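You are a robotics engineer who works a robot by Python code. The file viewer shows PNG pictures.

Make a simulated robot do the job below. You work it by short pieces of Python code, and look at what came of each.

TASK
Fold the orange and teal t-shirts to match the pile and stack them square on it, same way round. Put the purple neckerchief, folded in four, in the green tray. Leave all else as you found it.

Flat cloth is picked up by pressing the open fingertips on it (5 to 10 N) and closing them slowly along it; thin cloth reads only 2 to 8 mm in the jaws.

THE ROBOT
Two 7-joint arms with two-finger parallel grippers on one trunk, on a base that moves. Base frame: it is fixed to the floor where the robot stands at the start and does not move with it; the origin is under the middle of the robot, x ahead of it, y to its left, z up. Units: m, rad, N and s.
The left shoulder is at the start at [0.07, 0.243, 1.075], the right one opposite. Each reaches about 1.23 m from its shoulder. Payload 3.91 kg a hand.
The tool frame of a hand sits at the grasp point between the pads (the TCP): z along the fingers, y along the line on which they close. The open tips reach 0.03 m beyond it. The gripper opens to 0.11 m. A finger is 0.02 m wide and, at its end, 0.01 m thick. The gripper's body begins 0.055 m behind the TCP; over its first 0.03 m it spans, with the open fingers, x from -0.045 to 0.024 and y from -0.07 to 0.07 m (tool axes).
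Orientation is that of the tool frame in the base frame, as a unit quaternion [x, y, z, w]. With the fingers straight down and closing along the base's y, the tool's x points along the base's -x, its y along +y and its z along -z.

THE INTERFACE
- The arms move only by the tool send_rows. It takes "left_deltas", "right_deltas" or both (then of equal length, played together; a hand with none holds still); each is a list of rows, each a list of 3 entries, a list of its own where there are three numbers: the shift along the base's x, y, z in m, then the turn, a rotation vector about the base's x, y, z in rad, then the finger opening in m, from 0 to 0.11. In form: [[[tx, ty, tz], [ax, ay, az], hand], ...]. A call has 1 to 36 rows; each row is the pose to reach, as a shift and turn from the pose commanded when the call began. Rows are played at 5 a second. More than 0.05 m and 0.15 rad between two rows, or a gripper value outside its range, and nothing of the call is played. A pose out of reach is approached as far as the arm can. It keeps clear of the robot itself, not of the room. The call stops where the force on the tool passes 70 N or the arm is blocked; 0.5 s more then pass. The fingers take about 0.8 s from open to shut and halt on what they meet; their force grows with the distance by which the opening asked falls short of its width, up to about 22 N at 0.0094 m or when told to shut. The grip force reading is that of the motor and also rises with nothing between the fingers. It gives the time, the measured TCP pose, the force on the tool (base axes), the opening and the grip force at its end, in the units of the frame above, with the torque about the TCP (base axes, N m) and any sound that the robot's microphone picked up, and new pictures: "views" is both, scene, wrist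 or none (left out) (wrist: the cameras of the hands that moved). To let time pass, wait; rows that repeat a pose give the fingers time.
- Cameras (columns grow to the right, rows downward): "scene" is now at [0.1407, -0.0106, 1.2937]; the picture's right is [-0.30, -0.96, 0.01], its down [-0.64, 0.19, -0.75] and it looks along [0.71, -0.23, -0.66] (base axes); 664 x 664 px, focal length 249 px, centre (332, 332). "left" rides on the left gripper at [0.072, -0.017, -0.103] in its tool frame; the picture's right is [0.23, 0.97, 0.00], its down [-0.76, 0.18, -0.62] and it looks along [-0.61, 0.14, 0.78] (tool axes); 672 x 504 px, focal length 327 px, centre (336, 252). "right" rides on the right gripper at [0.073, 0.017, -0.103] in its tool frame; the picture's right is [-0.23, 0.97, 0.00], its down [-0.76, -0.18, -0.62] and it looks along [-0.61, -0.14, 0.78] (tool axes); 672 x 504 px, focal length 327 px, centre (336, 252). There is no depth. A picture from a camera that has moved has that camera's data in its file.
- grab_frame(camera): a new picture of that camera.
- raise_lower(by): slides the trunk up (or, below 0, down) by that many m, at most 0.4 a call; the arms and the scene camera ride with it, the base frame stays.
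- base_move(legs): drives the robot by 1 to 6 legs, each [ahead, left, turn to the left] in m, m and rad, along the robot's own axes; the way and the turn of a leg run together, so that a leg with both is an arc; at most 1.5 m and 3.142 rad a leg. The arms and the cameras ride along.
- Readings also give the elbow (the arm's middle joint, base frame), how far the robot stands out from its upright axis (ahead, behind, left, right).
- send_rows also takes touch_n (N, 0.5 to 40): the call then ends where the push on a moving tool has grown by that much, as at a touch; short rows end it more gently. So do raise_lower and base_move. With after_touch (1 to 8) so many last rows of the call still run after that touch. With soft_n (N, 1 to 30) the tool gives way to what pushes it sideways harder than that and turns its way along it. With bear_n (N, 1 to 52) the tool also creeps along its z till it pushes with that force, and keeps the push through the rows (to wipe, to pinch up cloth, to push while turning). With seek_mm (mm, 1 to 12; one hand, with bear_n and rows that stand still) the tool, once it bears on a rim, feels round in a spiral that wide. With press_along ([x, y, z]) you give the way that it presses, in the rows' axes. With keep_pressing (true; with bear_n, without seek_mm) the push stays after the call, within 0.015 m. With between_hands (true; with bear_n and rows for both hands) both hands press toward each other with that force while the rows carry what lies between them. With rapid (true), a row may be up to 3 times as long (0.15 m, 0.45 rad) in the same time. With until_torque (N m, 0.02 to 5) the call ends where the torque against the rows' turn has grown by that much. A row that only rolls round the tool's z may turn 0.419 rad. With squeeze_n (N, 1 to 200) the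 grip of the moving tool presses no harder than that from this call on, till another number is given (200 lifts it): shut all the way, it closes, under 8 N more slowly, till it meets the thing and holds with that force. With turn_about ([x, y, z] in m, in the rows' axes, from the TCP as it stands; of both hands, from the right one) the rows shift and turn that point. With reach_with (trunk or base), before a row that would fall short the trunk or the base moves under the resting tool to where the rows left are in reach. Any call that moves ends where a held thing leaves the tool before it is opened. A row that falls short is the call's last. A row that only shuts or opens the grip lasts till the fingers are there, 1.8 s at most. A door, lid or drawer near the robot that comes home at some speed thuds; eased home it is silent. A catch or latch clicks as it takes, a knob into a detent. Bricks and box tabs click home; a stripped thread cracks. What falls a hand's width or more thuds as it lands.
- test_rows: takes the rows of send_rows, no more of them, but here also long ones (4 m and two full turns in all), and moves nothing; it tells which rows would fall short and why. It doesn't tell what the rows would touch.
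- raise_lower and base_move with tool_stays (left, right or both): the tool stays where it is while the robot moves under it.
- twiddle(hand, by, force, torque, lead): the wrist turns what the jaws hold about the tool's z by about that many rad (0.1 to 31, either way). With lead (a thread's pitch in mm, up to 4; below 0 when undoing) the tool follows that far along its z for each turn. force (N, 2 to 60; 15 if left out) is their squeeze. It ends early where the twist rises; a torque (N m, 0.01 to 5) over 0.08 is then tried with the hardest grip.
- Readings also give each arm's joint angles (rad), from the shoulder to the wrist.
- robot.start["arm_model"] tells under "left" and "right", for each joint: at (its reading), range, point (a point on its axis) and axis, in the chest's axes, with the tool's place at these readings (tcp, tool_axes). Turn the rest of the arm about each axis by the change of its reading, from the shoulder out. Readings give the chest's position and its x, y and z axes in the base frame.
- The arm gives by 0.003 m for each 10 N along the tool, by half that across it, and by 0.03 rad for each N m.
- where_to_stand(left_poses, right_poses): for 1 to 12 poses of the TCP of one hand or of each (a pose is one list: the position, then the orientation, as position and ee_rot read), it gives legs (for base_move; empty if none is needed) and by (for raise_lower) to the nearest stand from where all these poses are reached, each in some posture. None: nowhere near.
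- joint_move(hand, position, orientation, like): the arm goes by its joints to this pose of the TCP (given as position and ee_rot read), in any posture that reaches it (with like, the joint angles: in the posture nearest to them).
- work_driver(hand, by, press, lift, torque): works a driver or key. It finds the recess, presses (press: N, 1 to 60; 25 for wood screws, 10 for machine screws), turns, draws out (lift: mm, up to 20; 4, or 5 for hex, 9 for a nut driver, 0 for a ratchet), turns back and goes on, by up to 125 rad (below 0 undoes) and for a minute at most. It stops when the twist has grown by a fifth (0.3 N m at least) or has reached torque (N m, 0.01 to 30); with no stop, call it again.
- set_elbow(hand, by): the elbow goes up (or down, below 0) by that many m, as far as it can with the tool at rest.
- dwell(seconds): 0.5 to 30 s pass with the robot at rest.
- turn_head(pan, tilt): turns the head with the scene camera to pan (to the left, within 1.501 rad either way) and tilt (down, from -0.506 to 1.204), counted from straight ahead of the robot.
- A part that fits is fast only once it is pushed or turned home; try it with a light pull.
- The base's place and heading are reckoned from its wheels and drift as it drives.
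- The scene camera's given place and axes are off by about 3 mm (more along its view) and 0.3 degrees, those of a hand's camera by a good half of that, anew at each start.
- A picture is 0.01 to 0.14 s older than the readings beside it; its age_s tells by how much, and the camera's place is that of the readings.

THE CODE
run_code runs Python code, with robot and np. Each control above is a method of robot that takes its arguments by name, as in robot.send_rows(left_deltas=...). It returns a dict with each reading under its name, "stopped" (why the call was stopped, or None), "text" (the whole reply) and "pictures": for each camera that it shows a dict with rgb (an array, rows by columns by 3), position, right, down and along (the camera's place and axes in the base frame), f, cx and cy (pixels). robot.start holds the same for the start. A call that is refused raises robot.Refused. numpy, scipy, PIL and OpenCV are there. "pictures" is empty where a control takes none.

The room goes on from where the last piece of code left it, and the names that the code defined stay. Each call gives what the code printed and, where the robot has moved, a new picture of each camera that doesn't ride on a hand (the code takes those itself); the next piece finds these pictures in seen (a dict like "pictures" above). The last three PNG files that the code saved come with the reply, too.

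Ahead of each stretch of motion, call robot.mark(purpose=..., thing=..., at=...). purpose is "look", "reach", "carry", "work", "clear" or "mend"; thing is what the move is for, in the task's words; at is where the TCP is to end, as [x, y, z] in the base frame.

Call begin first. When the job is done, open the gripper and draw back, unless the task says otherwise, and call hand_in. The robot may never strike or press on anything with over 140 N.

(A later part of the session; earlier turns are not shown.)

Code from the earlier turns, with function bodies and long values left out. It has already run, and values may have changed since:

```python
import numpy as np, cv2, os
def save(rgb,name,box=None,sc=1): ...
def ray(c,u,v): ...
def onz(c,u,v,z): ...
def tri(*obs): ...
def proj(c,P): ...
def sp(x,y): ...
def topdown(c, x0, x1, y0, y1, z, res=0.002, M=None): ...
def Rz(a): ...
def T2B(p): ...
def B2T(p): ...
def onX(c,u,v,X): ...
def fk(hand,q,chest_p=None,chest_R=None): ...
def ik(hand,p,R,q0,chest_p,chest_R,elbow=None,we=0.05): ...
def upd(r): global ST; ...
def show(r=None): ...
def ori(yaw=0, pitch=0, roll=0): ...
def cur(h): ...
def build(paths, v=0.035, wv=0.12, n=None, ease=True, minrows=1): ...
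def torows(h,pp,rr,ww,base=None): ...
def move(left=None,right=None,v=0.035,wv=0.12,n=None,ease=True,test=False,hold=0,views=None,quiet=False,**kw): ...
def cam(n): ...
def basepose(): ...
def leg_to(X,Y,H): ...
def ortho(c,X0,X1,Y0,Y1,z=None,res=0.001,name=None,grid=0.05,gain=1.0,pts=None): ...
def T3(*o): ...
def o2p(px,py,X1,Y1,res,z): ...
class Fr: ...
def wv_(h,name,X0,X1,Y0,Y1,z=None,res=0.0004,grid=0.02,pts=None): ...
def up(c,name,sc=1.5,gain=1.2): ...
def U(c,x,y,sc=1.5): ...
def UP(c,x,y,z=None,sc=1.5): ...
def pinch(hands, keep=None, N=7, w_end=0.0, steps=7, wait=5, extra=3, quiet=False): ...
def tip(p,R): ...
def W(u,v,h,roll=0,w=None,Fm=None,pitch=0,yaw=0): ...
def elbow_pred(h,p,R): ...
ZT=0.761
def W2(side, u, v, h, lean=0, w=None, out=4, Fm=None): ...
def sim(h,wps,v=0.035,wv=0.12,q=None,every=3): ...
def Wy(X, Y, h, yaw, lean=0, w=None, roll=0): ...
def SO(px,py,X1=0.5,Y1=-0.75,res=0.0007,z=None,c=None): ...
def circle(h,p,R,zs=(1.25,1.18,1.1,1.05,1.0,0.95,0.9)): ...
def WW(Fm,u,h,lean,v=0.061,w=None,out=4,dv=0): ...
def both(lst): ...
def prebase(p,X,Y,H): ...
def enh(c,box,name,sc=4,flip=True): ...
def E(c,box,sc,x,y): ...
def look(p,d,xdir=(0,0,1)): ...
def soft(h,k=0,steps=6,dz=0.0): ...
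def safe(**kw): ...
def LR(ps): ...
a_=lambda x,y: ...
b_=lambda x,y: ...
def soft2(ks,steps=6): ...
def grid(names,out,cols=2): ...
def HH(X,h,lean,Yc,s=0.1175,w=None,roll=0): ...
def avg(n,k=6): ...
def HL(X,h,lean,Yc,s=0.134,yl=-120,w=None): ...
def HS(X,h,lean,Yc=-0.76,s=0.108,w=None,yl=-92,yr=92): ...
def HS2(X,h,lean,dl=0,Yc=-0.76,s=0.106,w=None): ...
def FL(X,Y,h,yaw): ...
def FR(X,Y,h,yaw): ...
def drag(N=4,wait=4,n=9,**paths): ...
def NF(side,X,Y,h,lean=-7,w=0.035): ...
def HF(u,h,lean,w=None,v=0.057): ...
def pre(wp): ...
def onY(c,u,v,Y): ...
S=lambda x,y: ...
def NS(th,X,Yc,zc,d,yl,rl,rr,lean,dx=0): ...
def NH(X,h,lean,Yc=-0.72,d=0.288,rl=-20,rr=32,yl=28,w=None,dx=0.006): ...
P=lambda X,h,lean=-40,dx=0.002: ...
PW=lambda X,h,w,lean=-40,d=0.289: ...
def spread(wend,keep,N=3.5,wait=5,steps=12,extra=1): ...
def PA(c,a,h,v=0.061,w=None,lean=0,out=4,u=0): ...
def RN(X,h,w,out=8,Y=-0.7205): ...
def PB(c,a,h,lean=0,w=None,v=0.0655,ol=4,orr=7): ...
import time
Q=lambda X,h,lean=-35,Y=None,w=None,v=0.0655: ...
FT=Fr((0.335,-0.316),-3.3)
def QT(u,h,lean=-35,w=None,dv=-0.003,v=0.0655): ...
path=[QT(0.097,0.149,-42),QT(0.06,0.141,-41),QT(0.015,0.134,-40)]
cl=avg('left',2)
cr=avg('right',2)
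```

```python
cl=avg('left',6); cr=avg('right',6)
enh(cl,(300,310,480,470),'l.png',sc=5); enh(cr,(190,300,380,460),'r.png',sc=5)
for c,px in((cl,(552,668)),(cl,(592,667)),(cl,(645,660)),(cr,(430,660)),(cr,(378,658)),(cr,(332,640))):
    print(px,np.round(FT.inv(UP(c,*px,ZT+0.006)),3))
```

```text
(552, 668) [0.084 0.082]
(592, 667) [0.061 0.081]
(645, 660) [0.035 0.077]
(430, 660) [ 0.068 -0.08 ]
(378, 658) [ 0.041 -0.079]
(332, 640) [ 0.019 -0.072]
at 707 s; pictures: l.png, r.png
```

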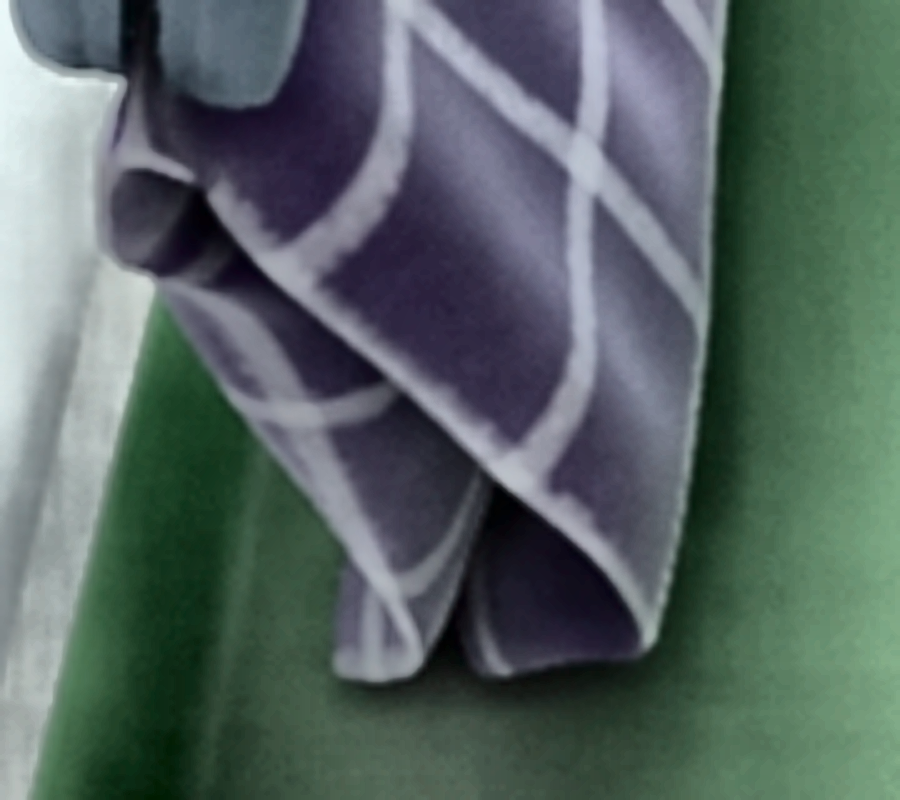

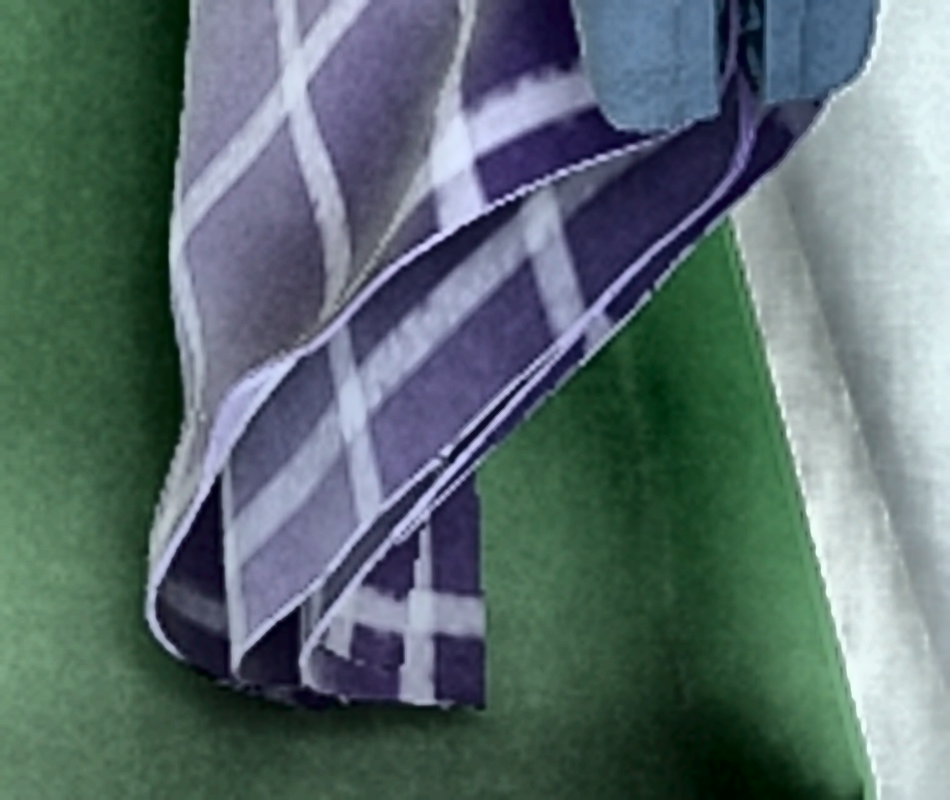

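```python
path=[QT(-0.005,0.10,-42),QT(-0.04,0.058,-40)]
r=safe(**both(path),v=0.016)
cl=avg('left',4); cr=avg('right',4)
up(cl,'l.png',gain=1.6); up(cr,'r.png',gain=1.6)
```

```text
left T [ 0.2805 -0.2482  0.842 ] z [ 0.64 -0.11 -0.76] y [ 0.76 -0.05  0.64] w 0.002 F [0.1, -0.1, -0.3] g 22.4 elb [0.02 0.13 1.31] q [ 1.17  0.78 -2.09  1.79  0.07 -0.82  0.27]
right T [ 0.2724 -0.3842  0.8423] z [ 0.65  0.08 -0.76] y [-0.76  0.05 -0.65] w 0.0022 F [0.3, 0.1, 0.0] g 21.4 elb [-0.1  -0.84  1.03] q [ 0.49  0.3  -1.19  1.63 -0.07 -1.18 -0.3 ]
stopped None t 709.2 trunk [-0.931, 0.009] out [0.73, 0.27, 0.7, 0.46]
at 709 s; pictures: scene, l.png, r.png
```

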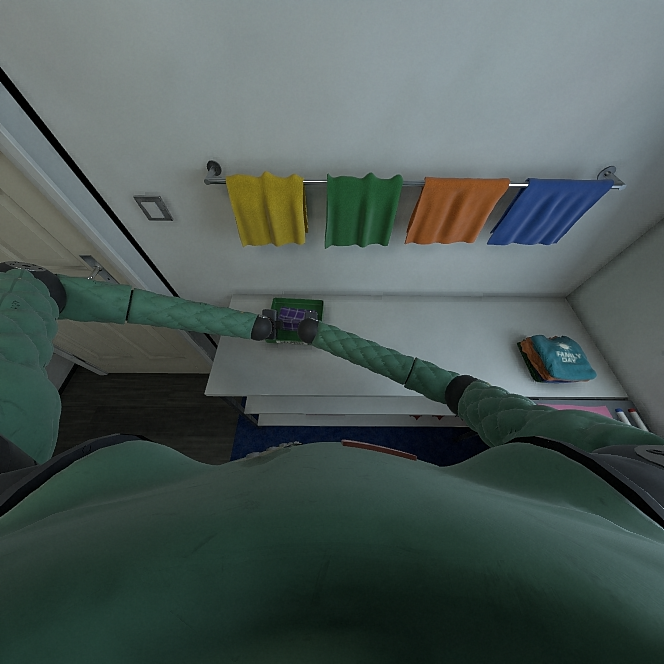

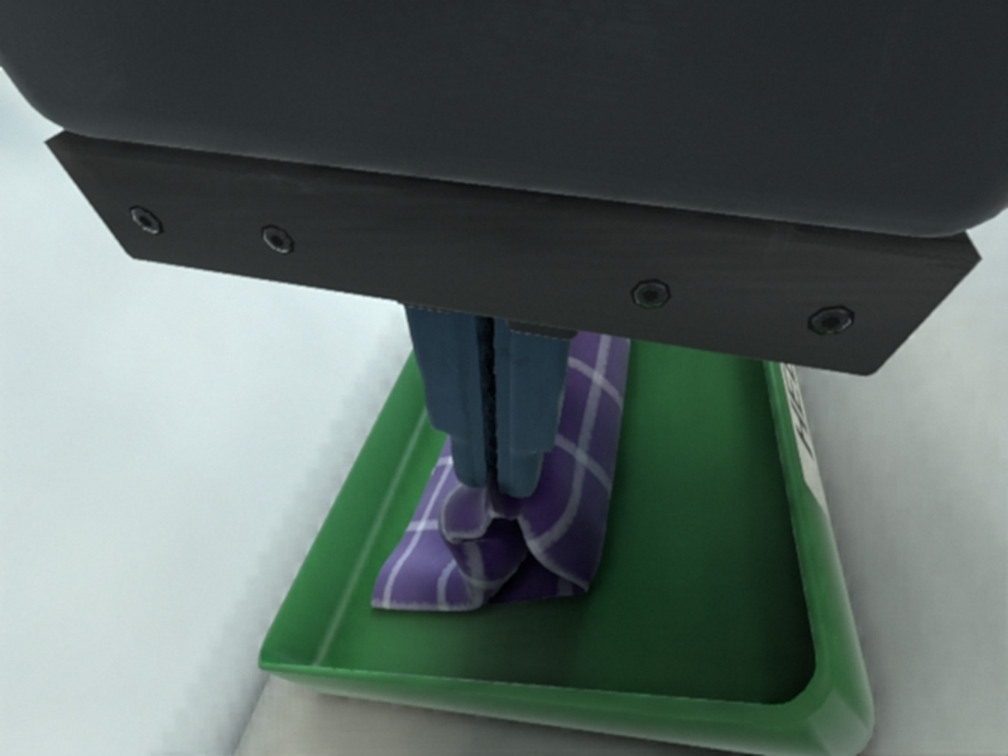

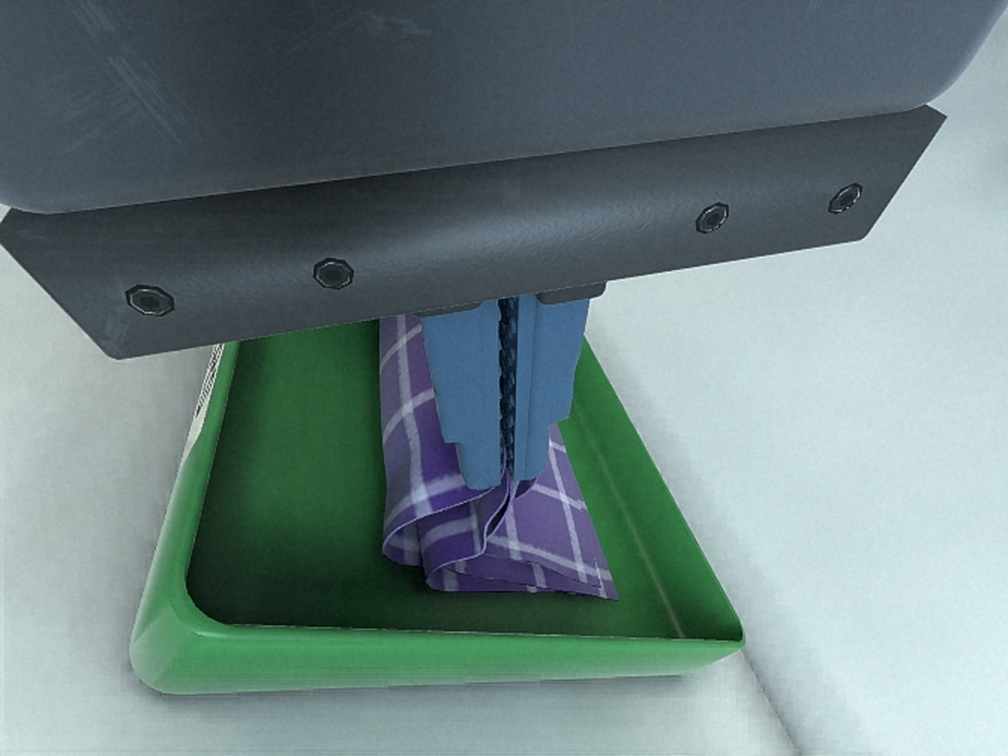

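```python
for c,px,z in((cl,(373,605),.012),(cl,(588,592),.005),(cl,(485,605),.008),(cr,(618,598),.007),(cr,(600,585),.009),(cr,(385,555),.012),(cl,(815,660),.042),(cl,(765,365),.042),(cr,(187,585),.042),(cr,(238,345),.042),(cl,(600,692),.042),(cr,(500,632),.042)):
    print(px,np.round(FT.inv(UP(c,*px,ZT+z)),3))
path=[QT(-0.066,0.04,-28),QT(-0.077,0.026,-17)]
r=safe(**both(path),v=0.012,wv=0.08)
cl=avg('left',4); cr=avg('right',4)
up(cl,'l.png',gain=1.6); up(cr,'r.png',gain=1.6)
```

```text
(373, 605) [0.071 0.084]
(588, 592) [-0.037  0.081]
(485, 605) [0.006 0.085]
(618, 598) [ 0.067 -0.081]
(600, 585) [ 0.055 -0.077]
(385, 555) [-0.055 -0.077]
(815, 660) [-0.11   0.111]
(765, 365) [-0.111  0.039]
(187, 585) [-0.114 -0.107]
(238, 345) [-0.115 -0.038]
(600, 692) [-0.068  0.119]
(500, 632) [-0.041 -0.113]
left T [ 0.2527 -0.2468  0.815 ] z [ 0.28 -0.08 -0.96] y [ 0.96 -0.05  0.29] w 0.002 F [0.3, -0.3, -0.1] g 22.1 elb [0.05 0.11 1.34] q [ 1.27  0.72 -2.18  1.74  0.72 -0.72 -0.08]
right T [ 0.2448 -0.3834  0.8153] z [ 0.29  0.11 -0.95] y [-0.96  0.06 -0.29] w 0.0022 F [0.1, 0.2, 0.2] g 21.8 elb [-0.09 -0.83  1.03] q [ 0.51  0.28 -1.13  1.57  0.36 -1.32 -0.45]
stopped None t 710.9 trunk [-0.931, 0.009] out [0.72, 0.27, 0.68, 0.45]
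at 711 s; pictures: scene, l.png, r.png
```

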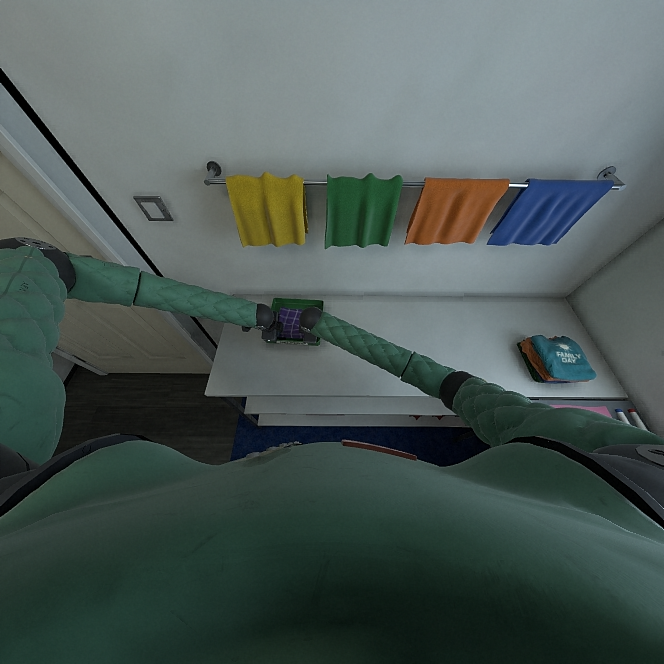

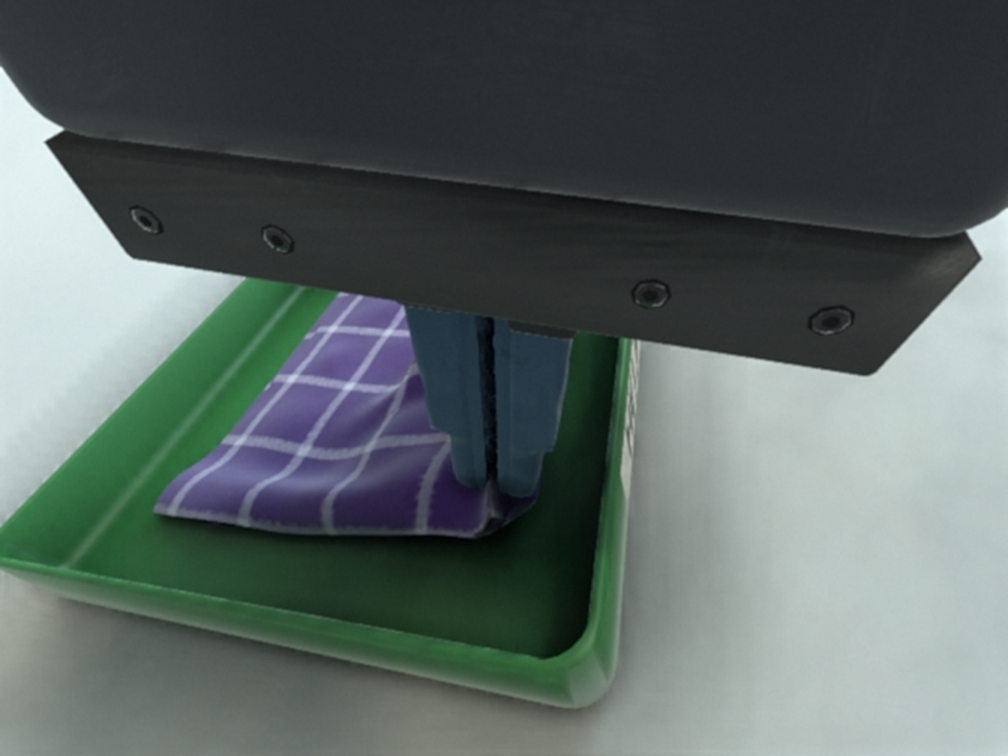

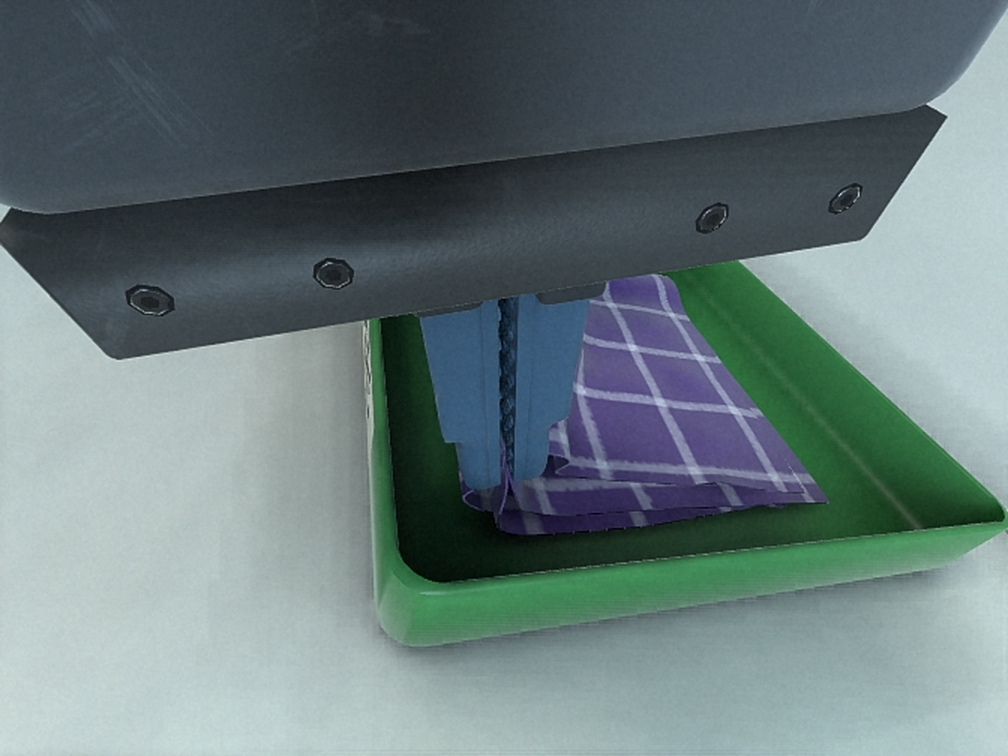

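```python
r=safe(**both([QT(-0.083,0.018,-15)]),n=3,quiet=True)
robot.mark(purpose='clear',thing='purple neckerchief',at=list(T2B(FT(-0.09,0.075,ZT+0.12))))
r=safe(**both([QT(-0.081,0.019,-15,0.009),QT(-0.078,0.022,-15,0.014)]),n=3,hold=1,quiet=True)
r=safe(**both([QT(-0.081,0.05,-15,0.014),QT(-0.085,0.085,-15,0.02,v=0.07)]),v=0.018)
cl=avg('left',4); cr=avg('right',4)
up(cl,'l.png',gain=1.6); up(cr,'r.png',gain=1.6)
```

```text
left T [ 0.2474 -0.2422  0.8762] z [ 0.25 -0.09 -0.96] y [ 0.97 -0.06  0.25] w 0.0209 F [0.2, -0.2, -0.5] g 0.0 elb [0.04 0.13 1.38] q [ 1.35  0.78 -2.17  1.84  0.83 -0.78 -0.18]
right T [ 0.2376 -0.387   0.8754] z [ 0.26  0.11 -0.96] y [-0.97  0.06 -0.25] w 0.0202 F [0.2, 0.0, 0.1] g 0.1 elb [-0.07 -0.84  1.04] q [ 0.54  0.3  -1.11  1.69  0.43 -1.44 -0.44]
stopped None t 714.6 trunk [-0.931, 0.009] out [0.71, 0.27, 0.7, 0.46]
at 715 s; pictures: scene, l.png, r.png
```

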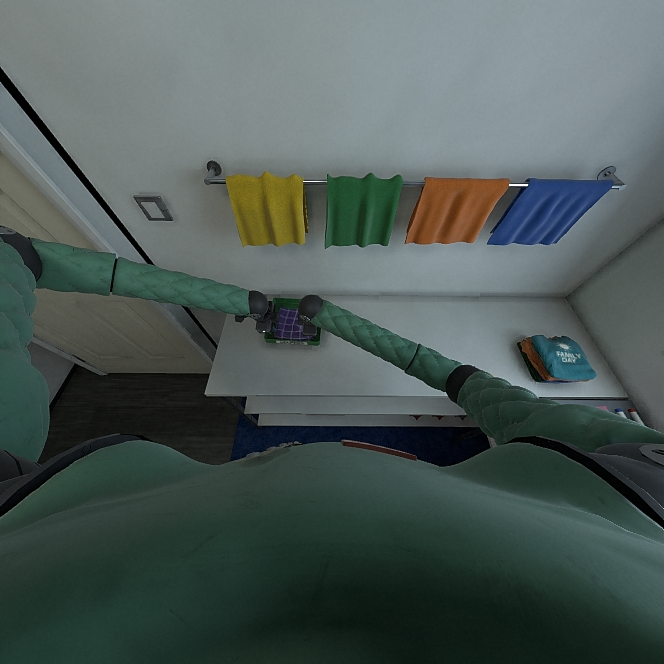

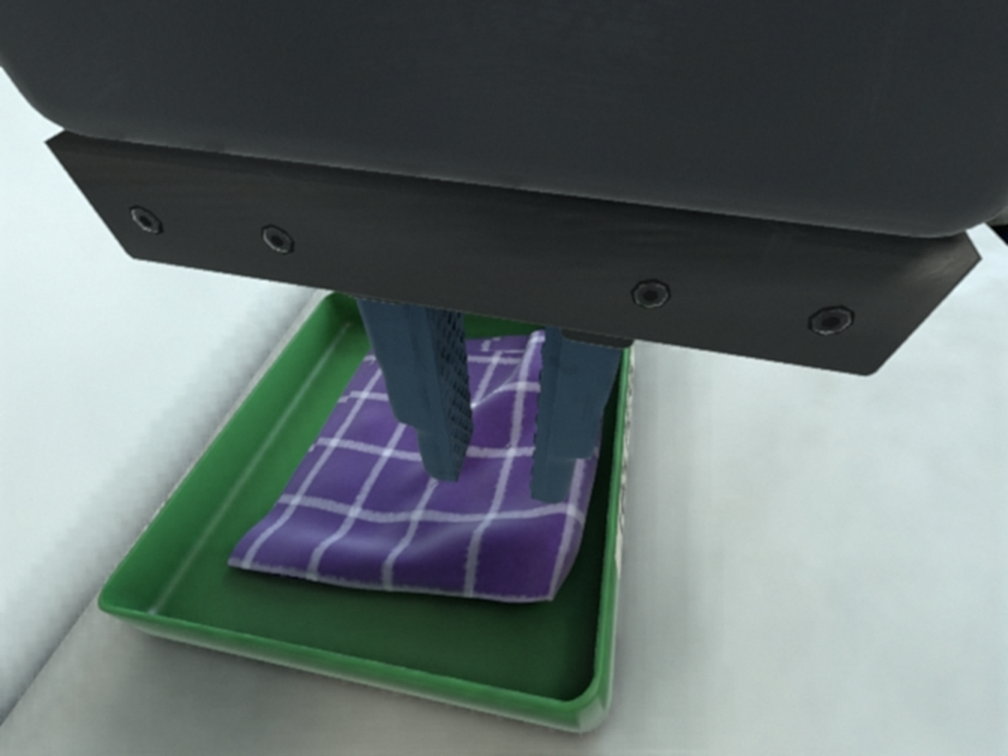

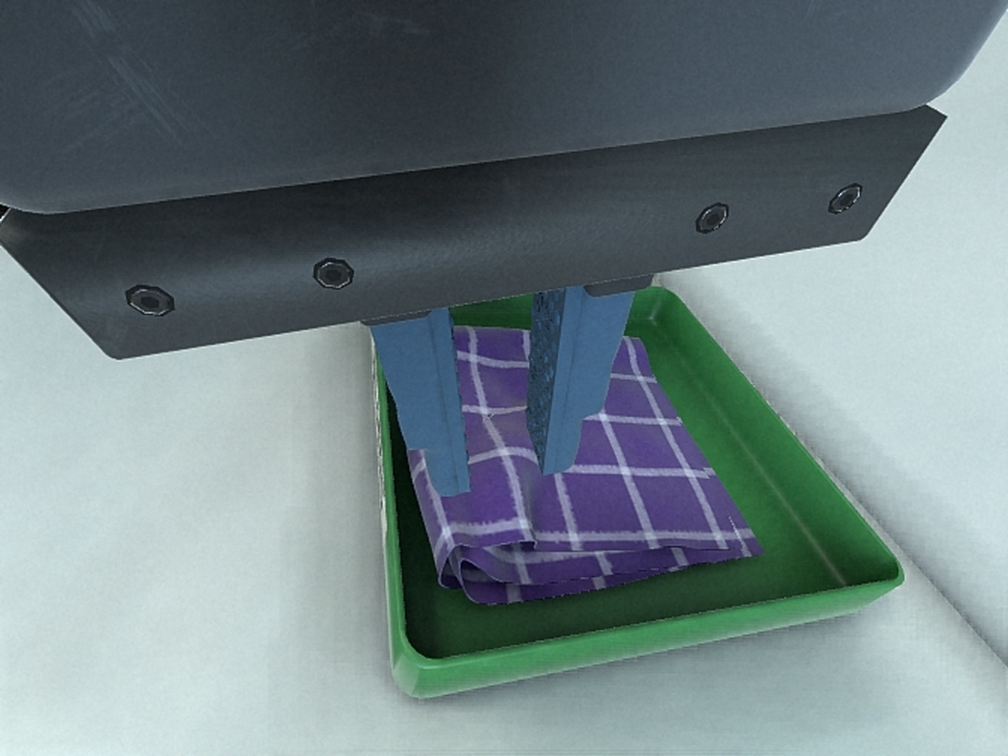

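```python
cl=avg('left',6); cr=avg('right',6); cs=avg('scene',8)
enh(cl,(130,200,430,420),'l.png',sc=3.6); enh(cr,(250,200,540,420),'r.png',sc=3.6)
print(T3(U(cl,516,452),U(cr,500,452)))
print(T3(U(cl,520,386),U(cr,521,524)), T3(U(cl,537,336),U(cr,446,535)), T3(U(cl,493,514),U(cr,472,358)))
_=ortho(cs,0.17,0.52,-0.50,-0.13,z=ZT+0.012,res=0.0004,name='o.png',gain=2.0,grid=0.02)
```

```text
(array([ 0.2839, -0.3136,  0.7574]), 0.0018)
(array([ 0.2843, -0.3592,  0.7601]), 0.0017) (array([ 0.2554, -0.3703,  0.7857]), 0.0163) (array([ 0.2785, -0.2619,  0.7821]), 0.0006)
at 715 s; pictures: l.png, r.png, o.png
```

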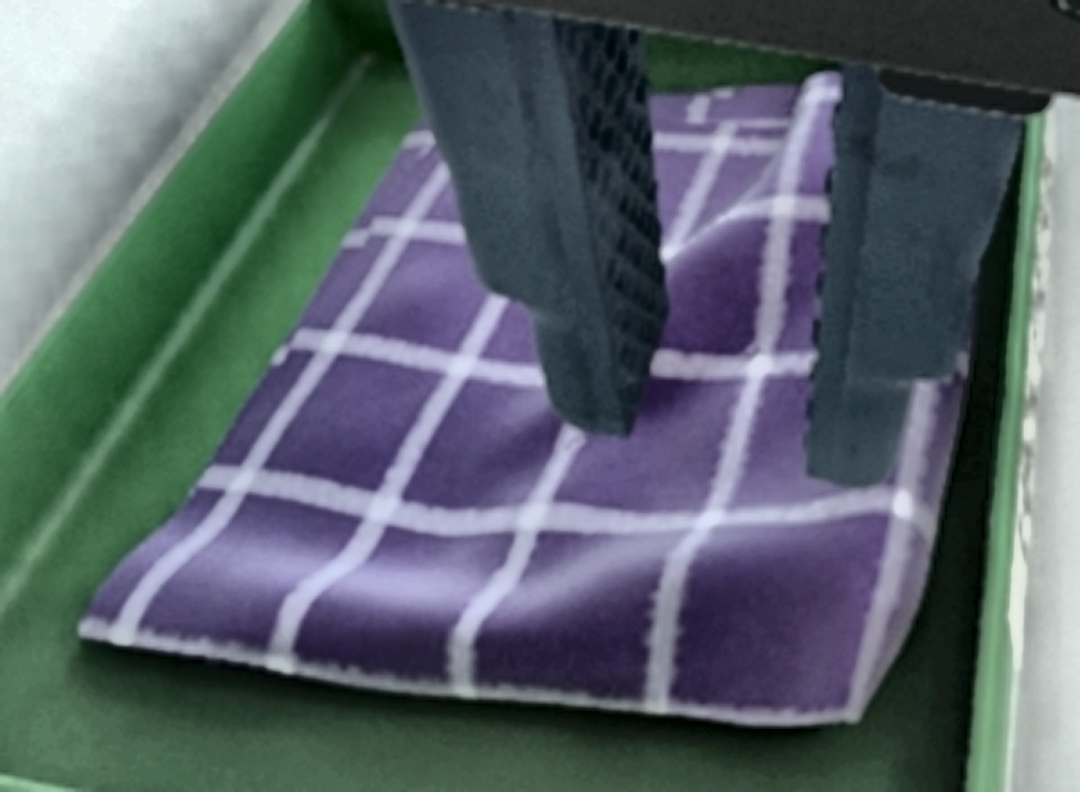

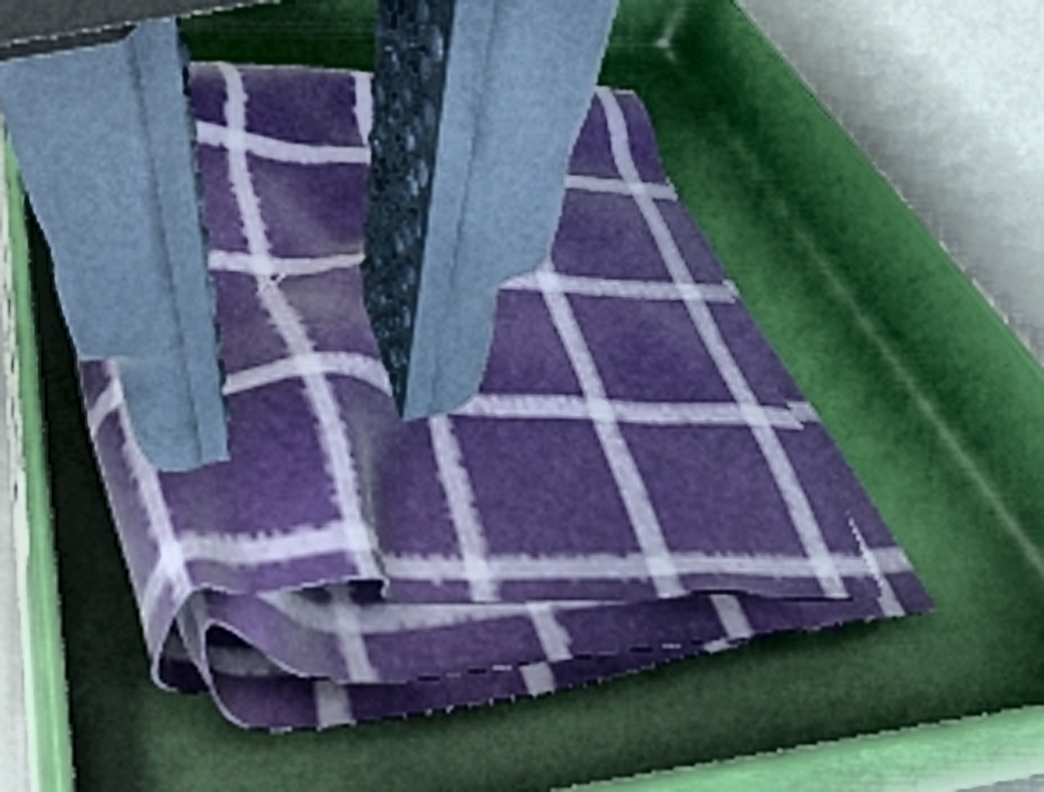

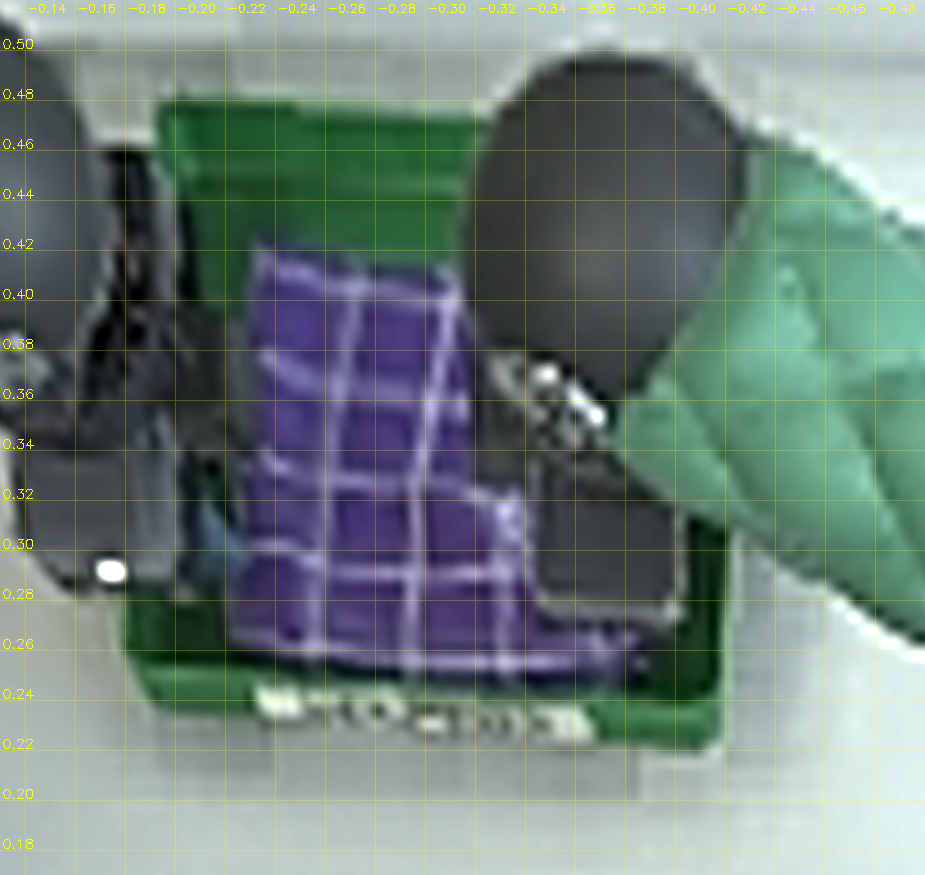

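```python
robot.mark(purpose='work',thing='purple neckerchief',at=list(T2B(FT(-0.07,0.055,ZT+0.037))))
def QP(u,h,lean=0,w=0.016,v=0.056): return PB(FT(u,0.0,0)[:2],-3.3,h,lean,w,v,4,4)
r=safe(**both([QP(-0.072,0.05,-3),QP(-0.072,0.010,-1)]),v=0.018,quiet=True)
rows=[[[0,0,0],[0,0,0],0.016]]*6
r=upd(robot.send_rows(left_deltas=rows,right_deltas=rows,bear_n=6)); show()
robot.mark(purpose='clear',thing='purple neckerchief',at=list(T2B(FT(-0.1,0.09,ZT+0.15))))
r=safe(**both([QP(-0.072,0.05,-2),QP(-0.085,0.11,-8,0.04,0.08)]),v=0.025)
cl=avg('left',4); cr=avg('right',4)
up(cl,'l.png',gain=1.6); up(cr,'r.png',gain=1.6)
```

```text
left T [ 0.2656 -0.2539  0.7969] z [ 0.02 -0.07 -1.  ] y [ 1.   -0.06  0.02] w 0.0158 F [0.2, 0.9, 6.7] g 0.1 elb [0.07 0.08 1.33] q [ 1.25  0.65 -2.13  1.58  1.23 -0.78 -0.49]
right T [ 0.2597 -0.3699  0.8   ] z [ 0.02  0.06 -1.  ] y [-1.    0.06 -0.02] w 0.0165 F [-0.2, 0.1, 5.5] g 0.6 elb [-0.05 -0.78  1.04] q [ 0.57  0.19 -1.1   1.39  0.6  -1.46 -0.55]
stopped None t 717.9 trunk [-0.931, 0.009] out [0.75, 0.27, 0.65, 0.4]
left T [ 0.2503 -0.2287  0.899 ] z [ 0.13 -0.08 -0.99] y [ 0.99 -0.06  0.13] w 0.04 F [0.0, -0.1, -0.3] g 0.1 elb [0.03 0.14 1.39] q [ 1.37  0.81 -2.12  1.83  1.07 -0.84 -0.36]
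right T [ 0.2411 -0.3931  0.8986] z [ 0.14  0.07 -0.99] y [-0.99  0.06 -0.14] w 0.0405 F [0.3, 0.2, 0.2] g 0.2 elb [-0.05 -0.83  1.05] q [ 0.58  0.29 -1.08  1.67  0.54 -1.57 -0.46]
stopped None t 719.6 trunk [-0.931, 0.009] out [0.72, 0.27, 0.71, 0.45]
at 720 s; pictures: scene, l.png, r.png
```

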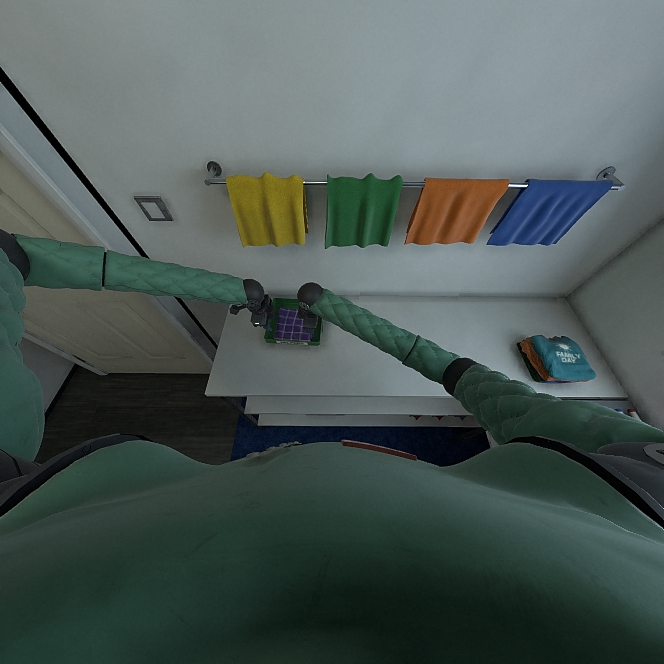

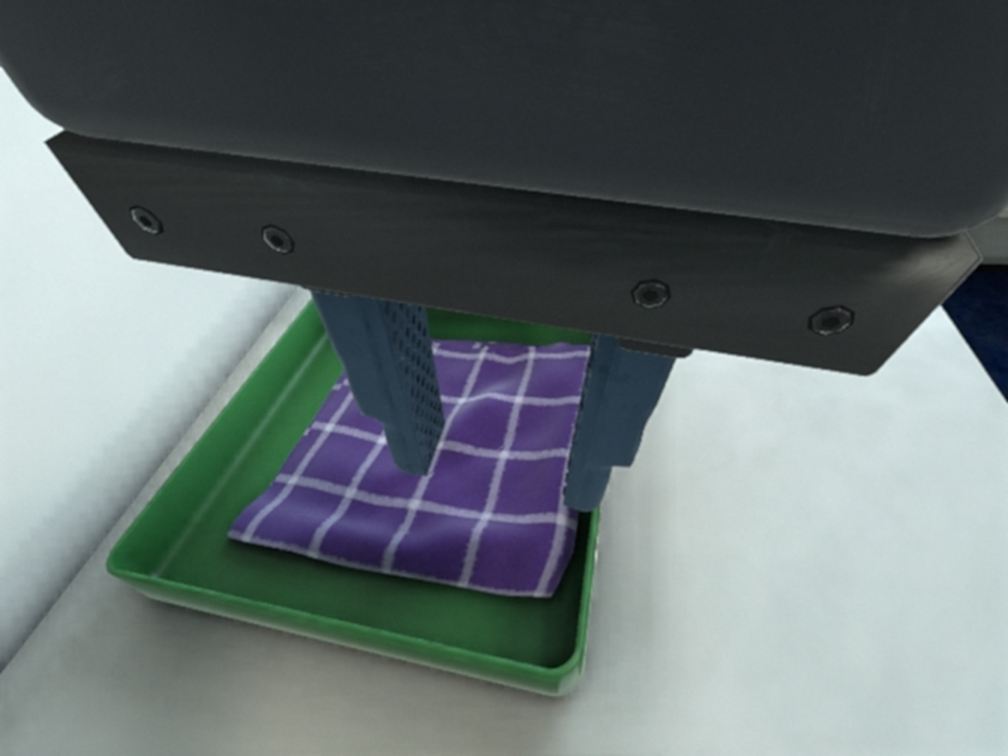

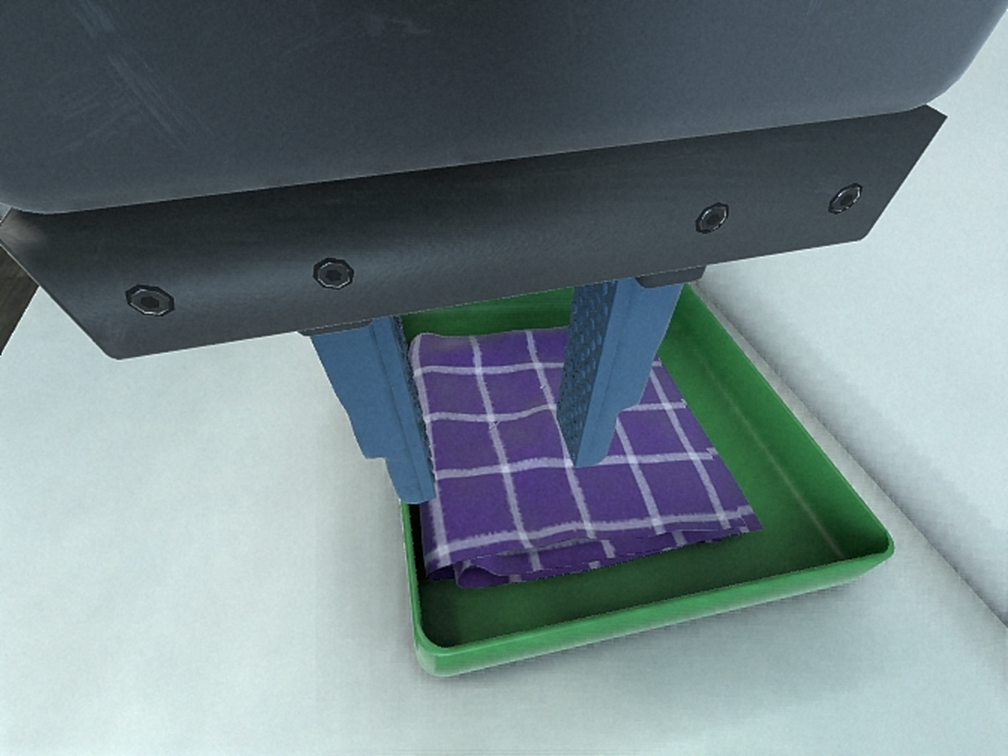

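```python
F0=Fr((0,0),0)
robot.mark(purpose='clear',thing='purple neckerchief',at=list(T2B(np.array([0.03,-0.17,0.98]))))
r=safe(left=[W2('left',0.04,-0.17,0.19,-15,0.09,4,F0)],right=[W2('right',0.04,-0.66,0.19,-15,0.09,4,F0)],v=0.035)
cs=avg('scene',10)
a=ortho(cs,0.17,0.52,-0.50,-0.13,z=ZT+0.012,res=0.0006,gain=1.8)
b=ortho(cs,-0.02,0.33,-1.54,-1.17,z=0.85,res=0.0006,gain=1.8)
save(np.hstack([a,b[:a.shape[0]]]) if a.shape[0]<=b.shape[0] else np.hstack([a[:b.shape[0]],b]),'o.png')
enh(cs,(490,300,664,470),'l.png',sc=5,flip=False)
```

```text
left T [ 0.0313 -0.1677  0.9804] z [ 0.26 -0.07 -0.96] y [0.97 0.   0.26] w 0.09 F [0.1, 0.0, -0.4] g 0.1 elb [-0.13  0.26  1.41] q [ 1.33  1.2  -2.17  2.36  0.56 -1.   -0.05]
right T [ 0.0315 -0.6616  0.981 ] z [ 0.26  0.06 -0.96] y [-0.97 -0.   -0.26] w 0.0902 F [0.3, 0.1, 0.4] g 0.1 elb [-0.24 -1.13  1.16] q [ 0.3   0.93 -1.    2.36  0.51 -1.47 -0.4 ]
stopped None t 723.1 trunk [-0.931, 0.009] out [0.52, 0.27, 0.82, 0.75]
at 723 s; pictures: scene, o.png, l.png
```

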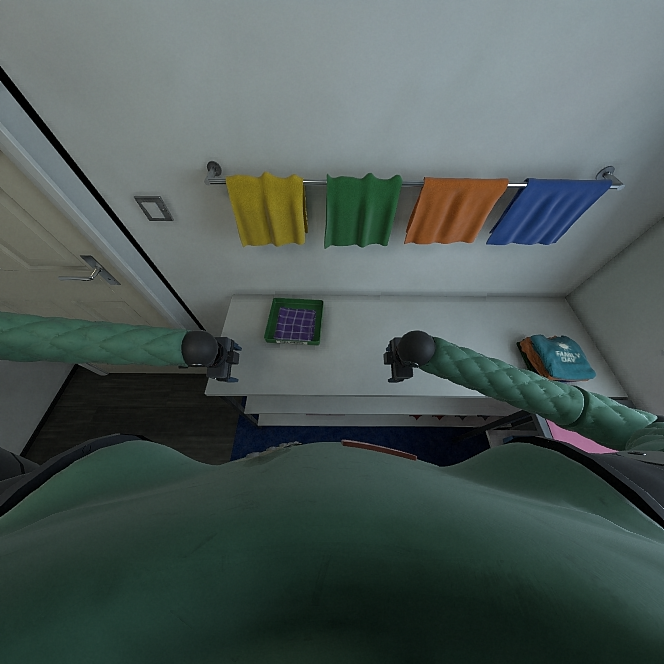

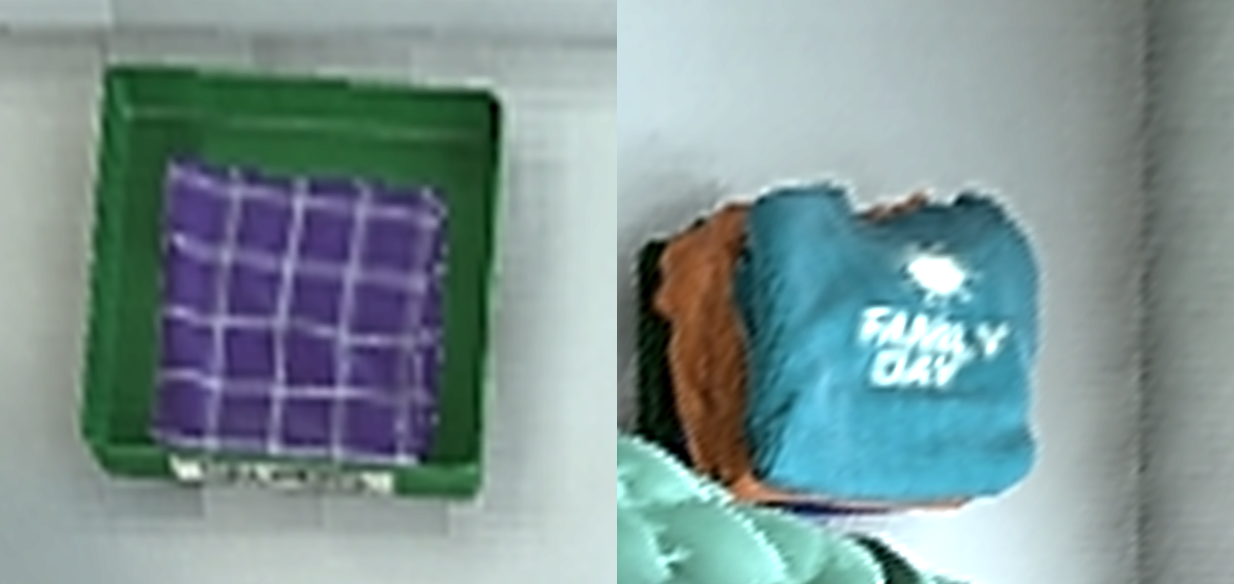

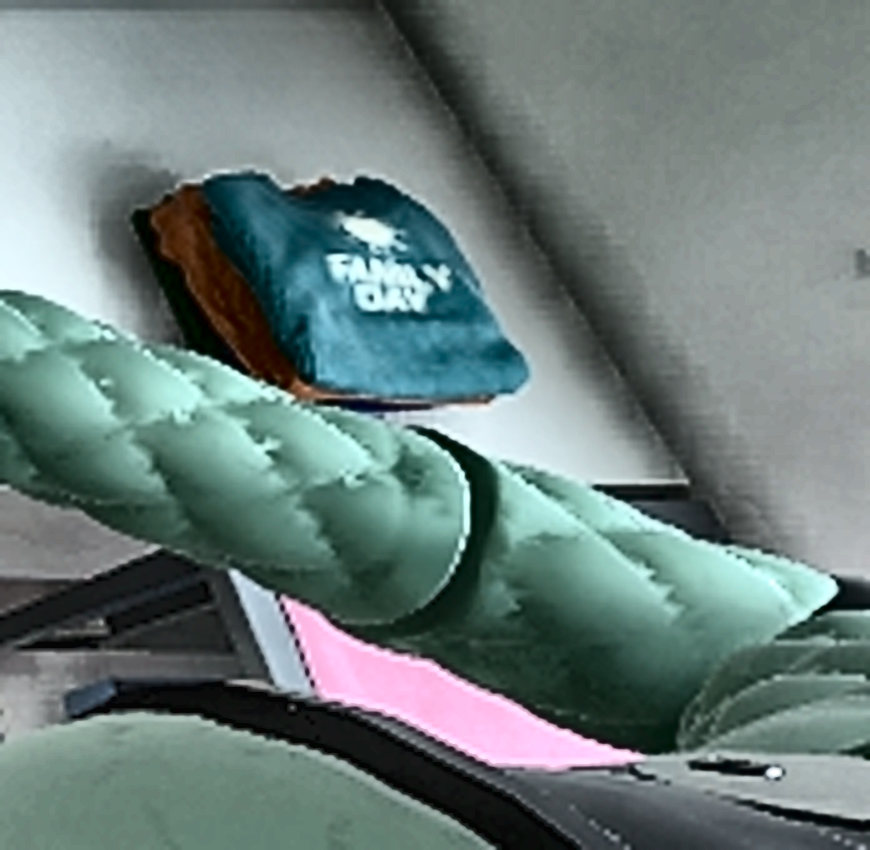

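Request:
hand_in()

```text
Handed in.
```

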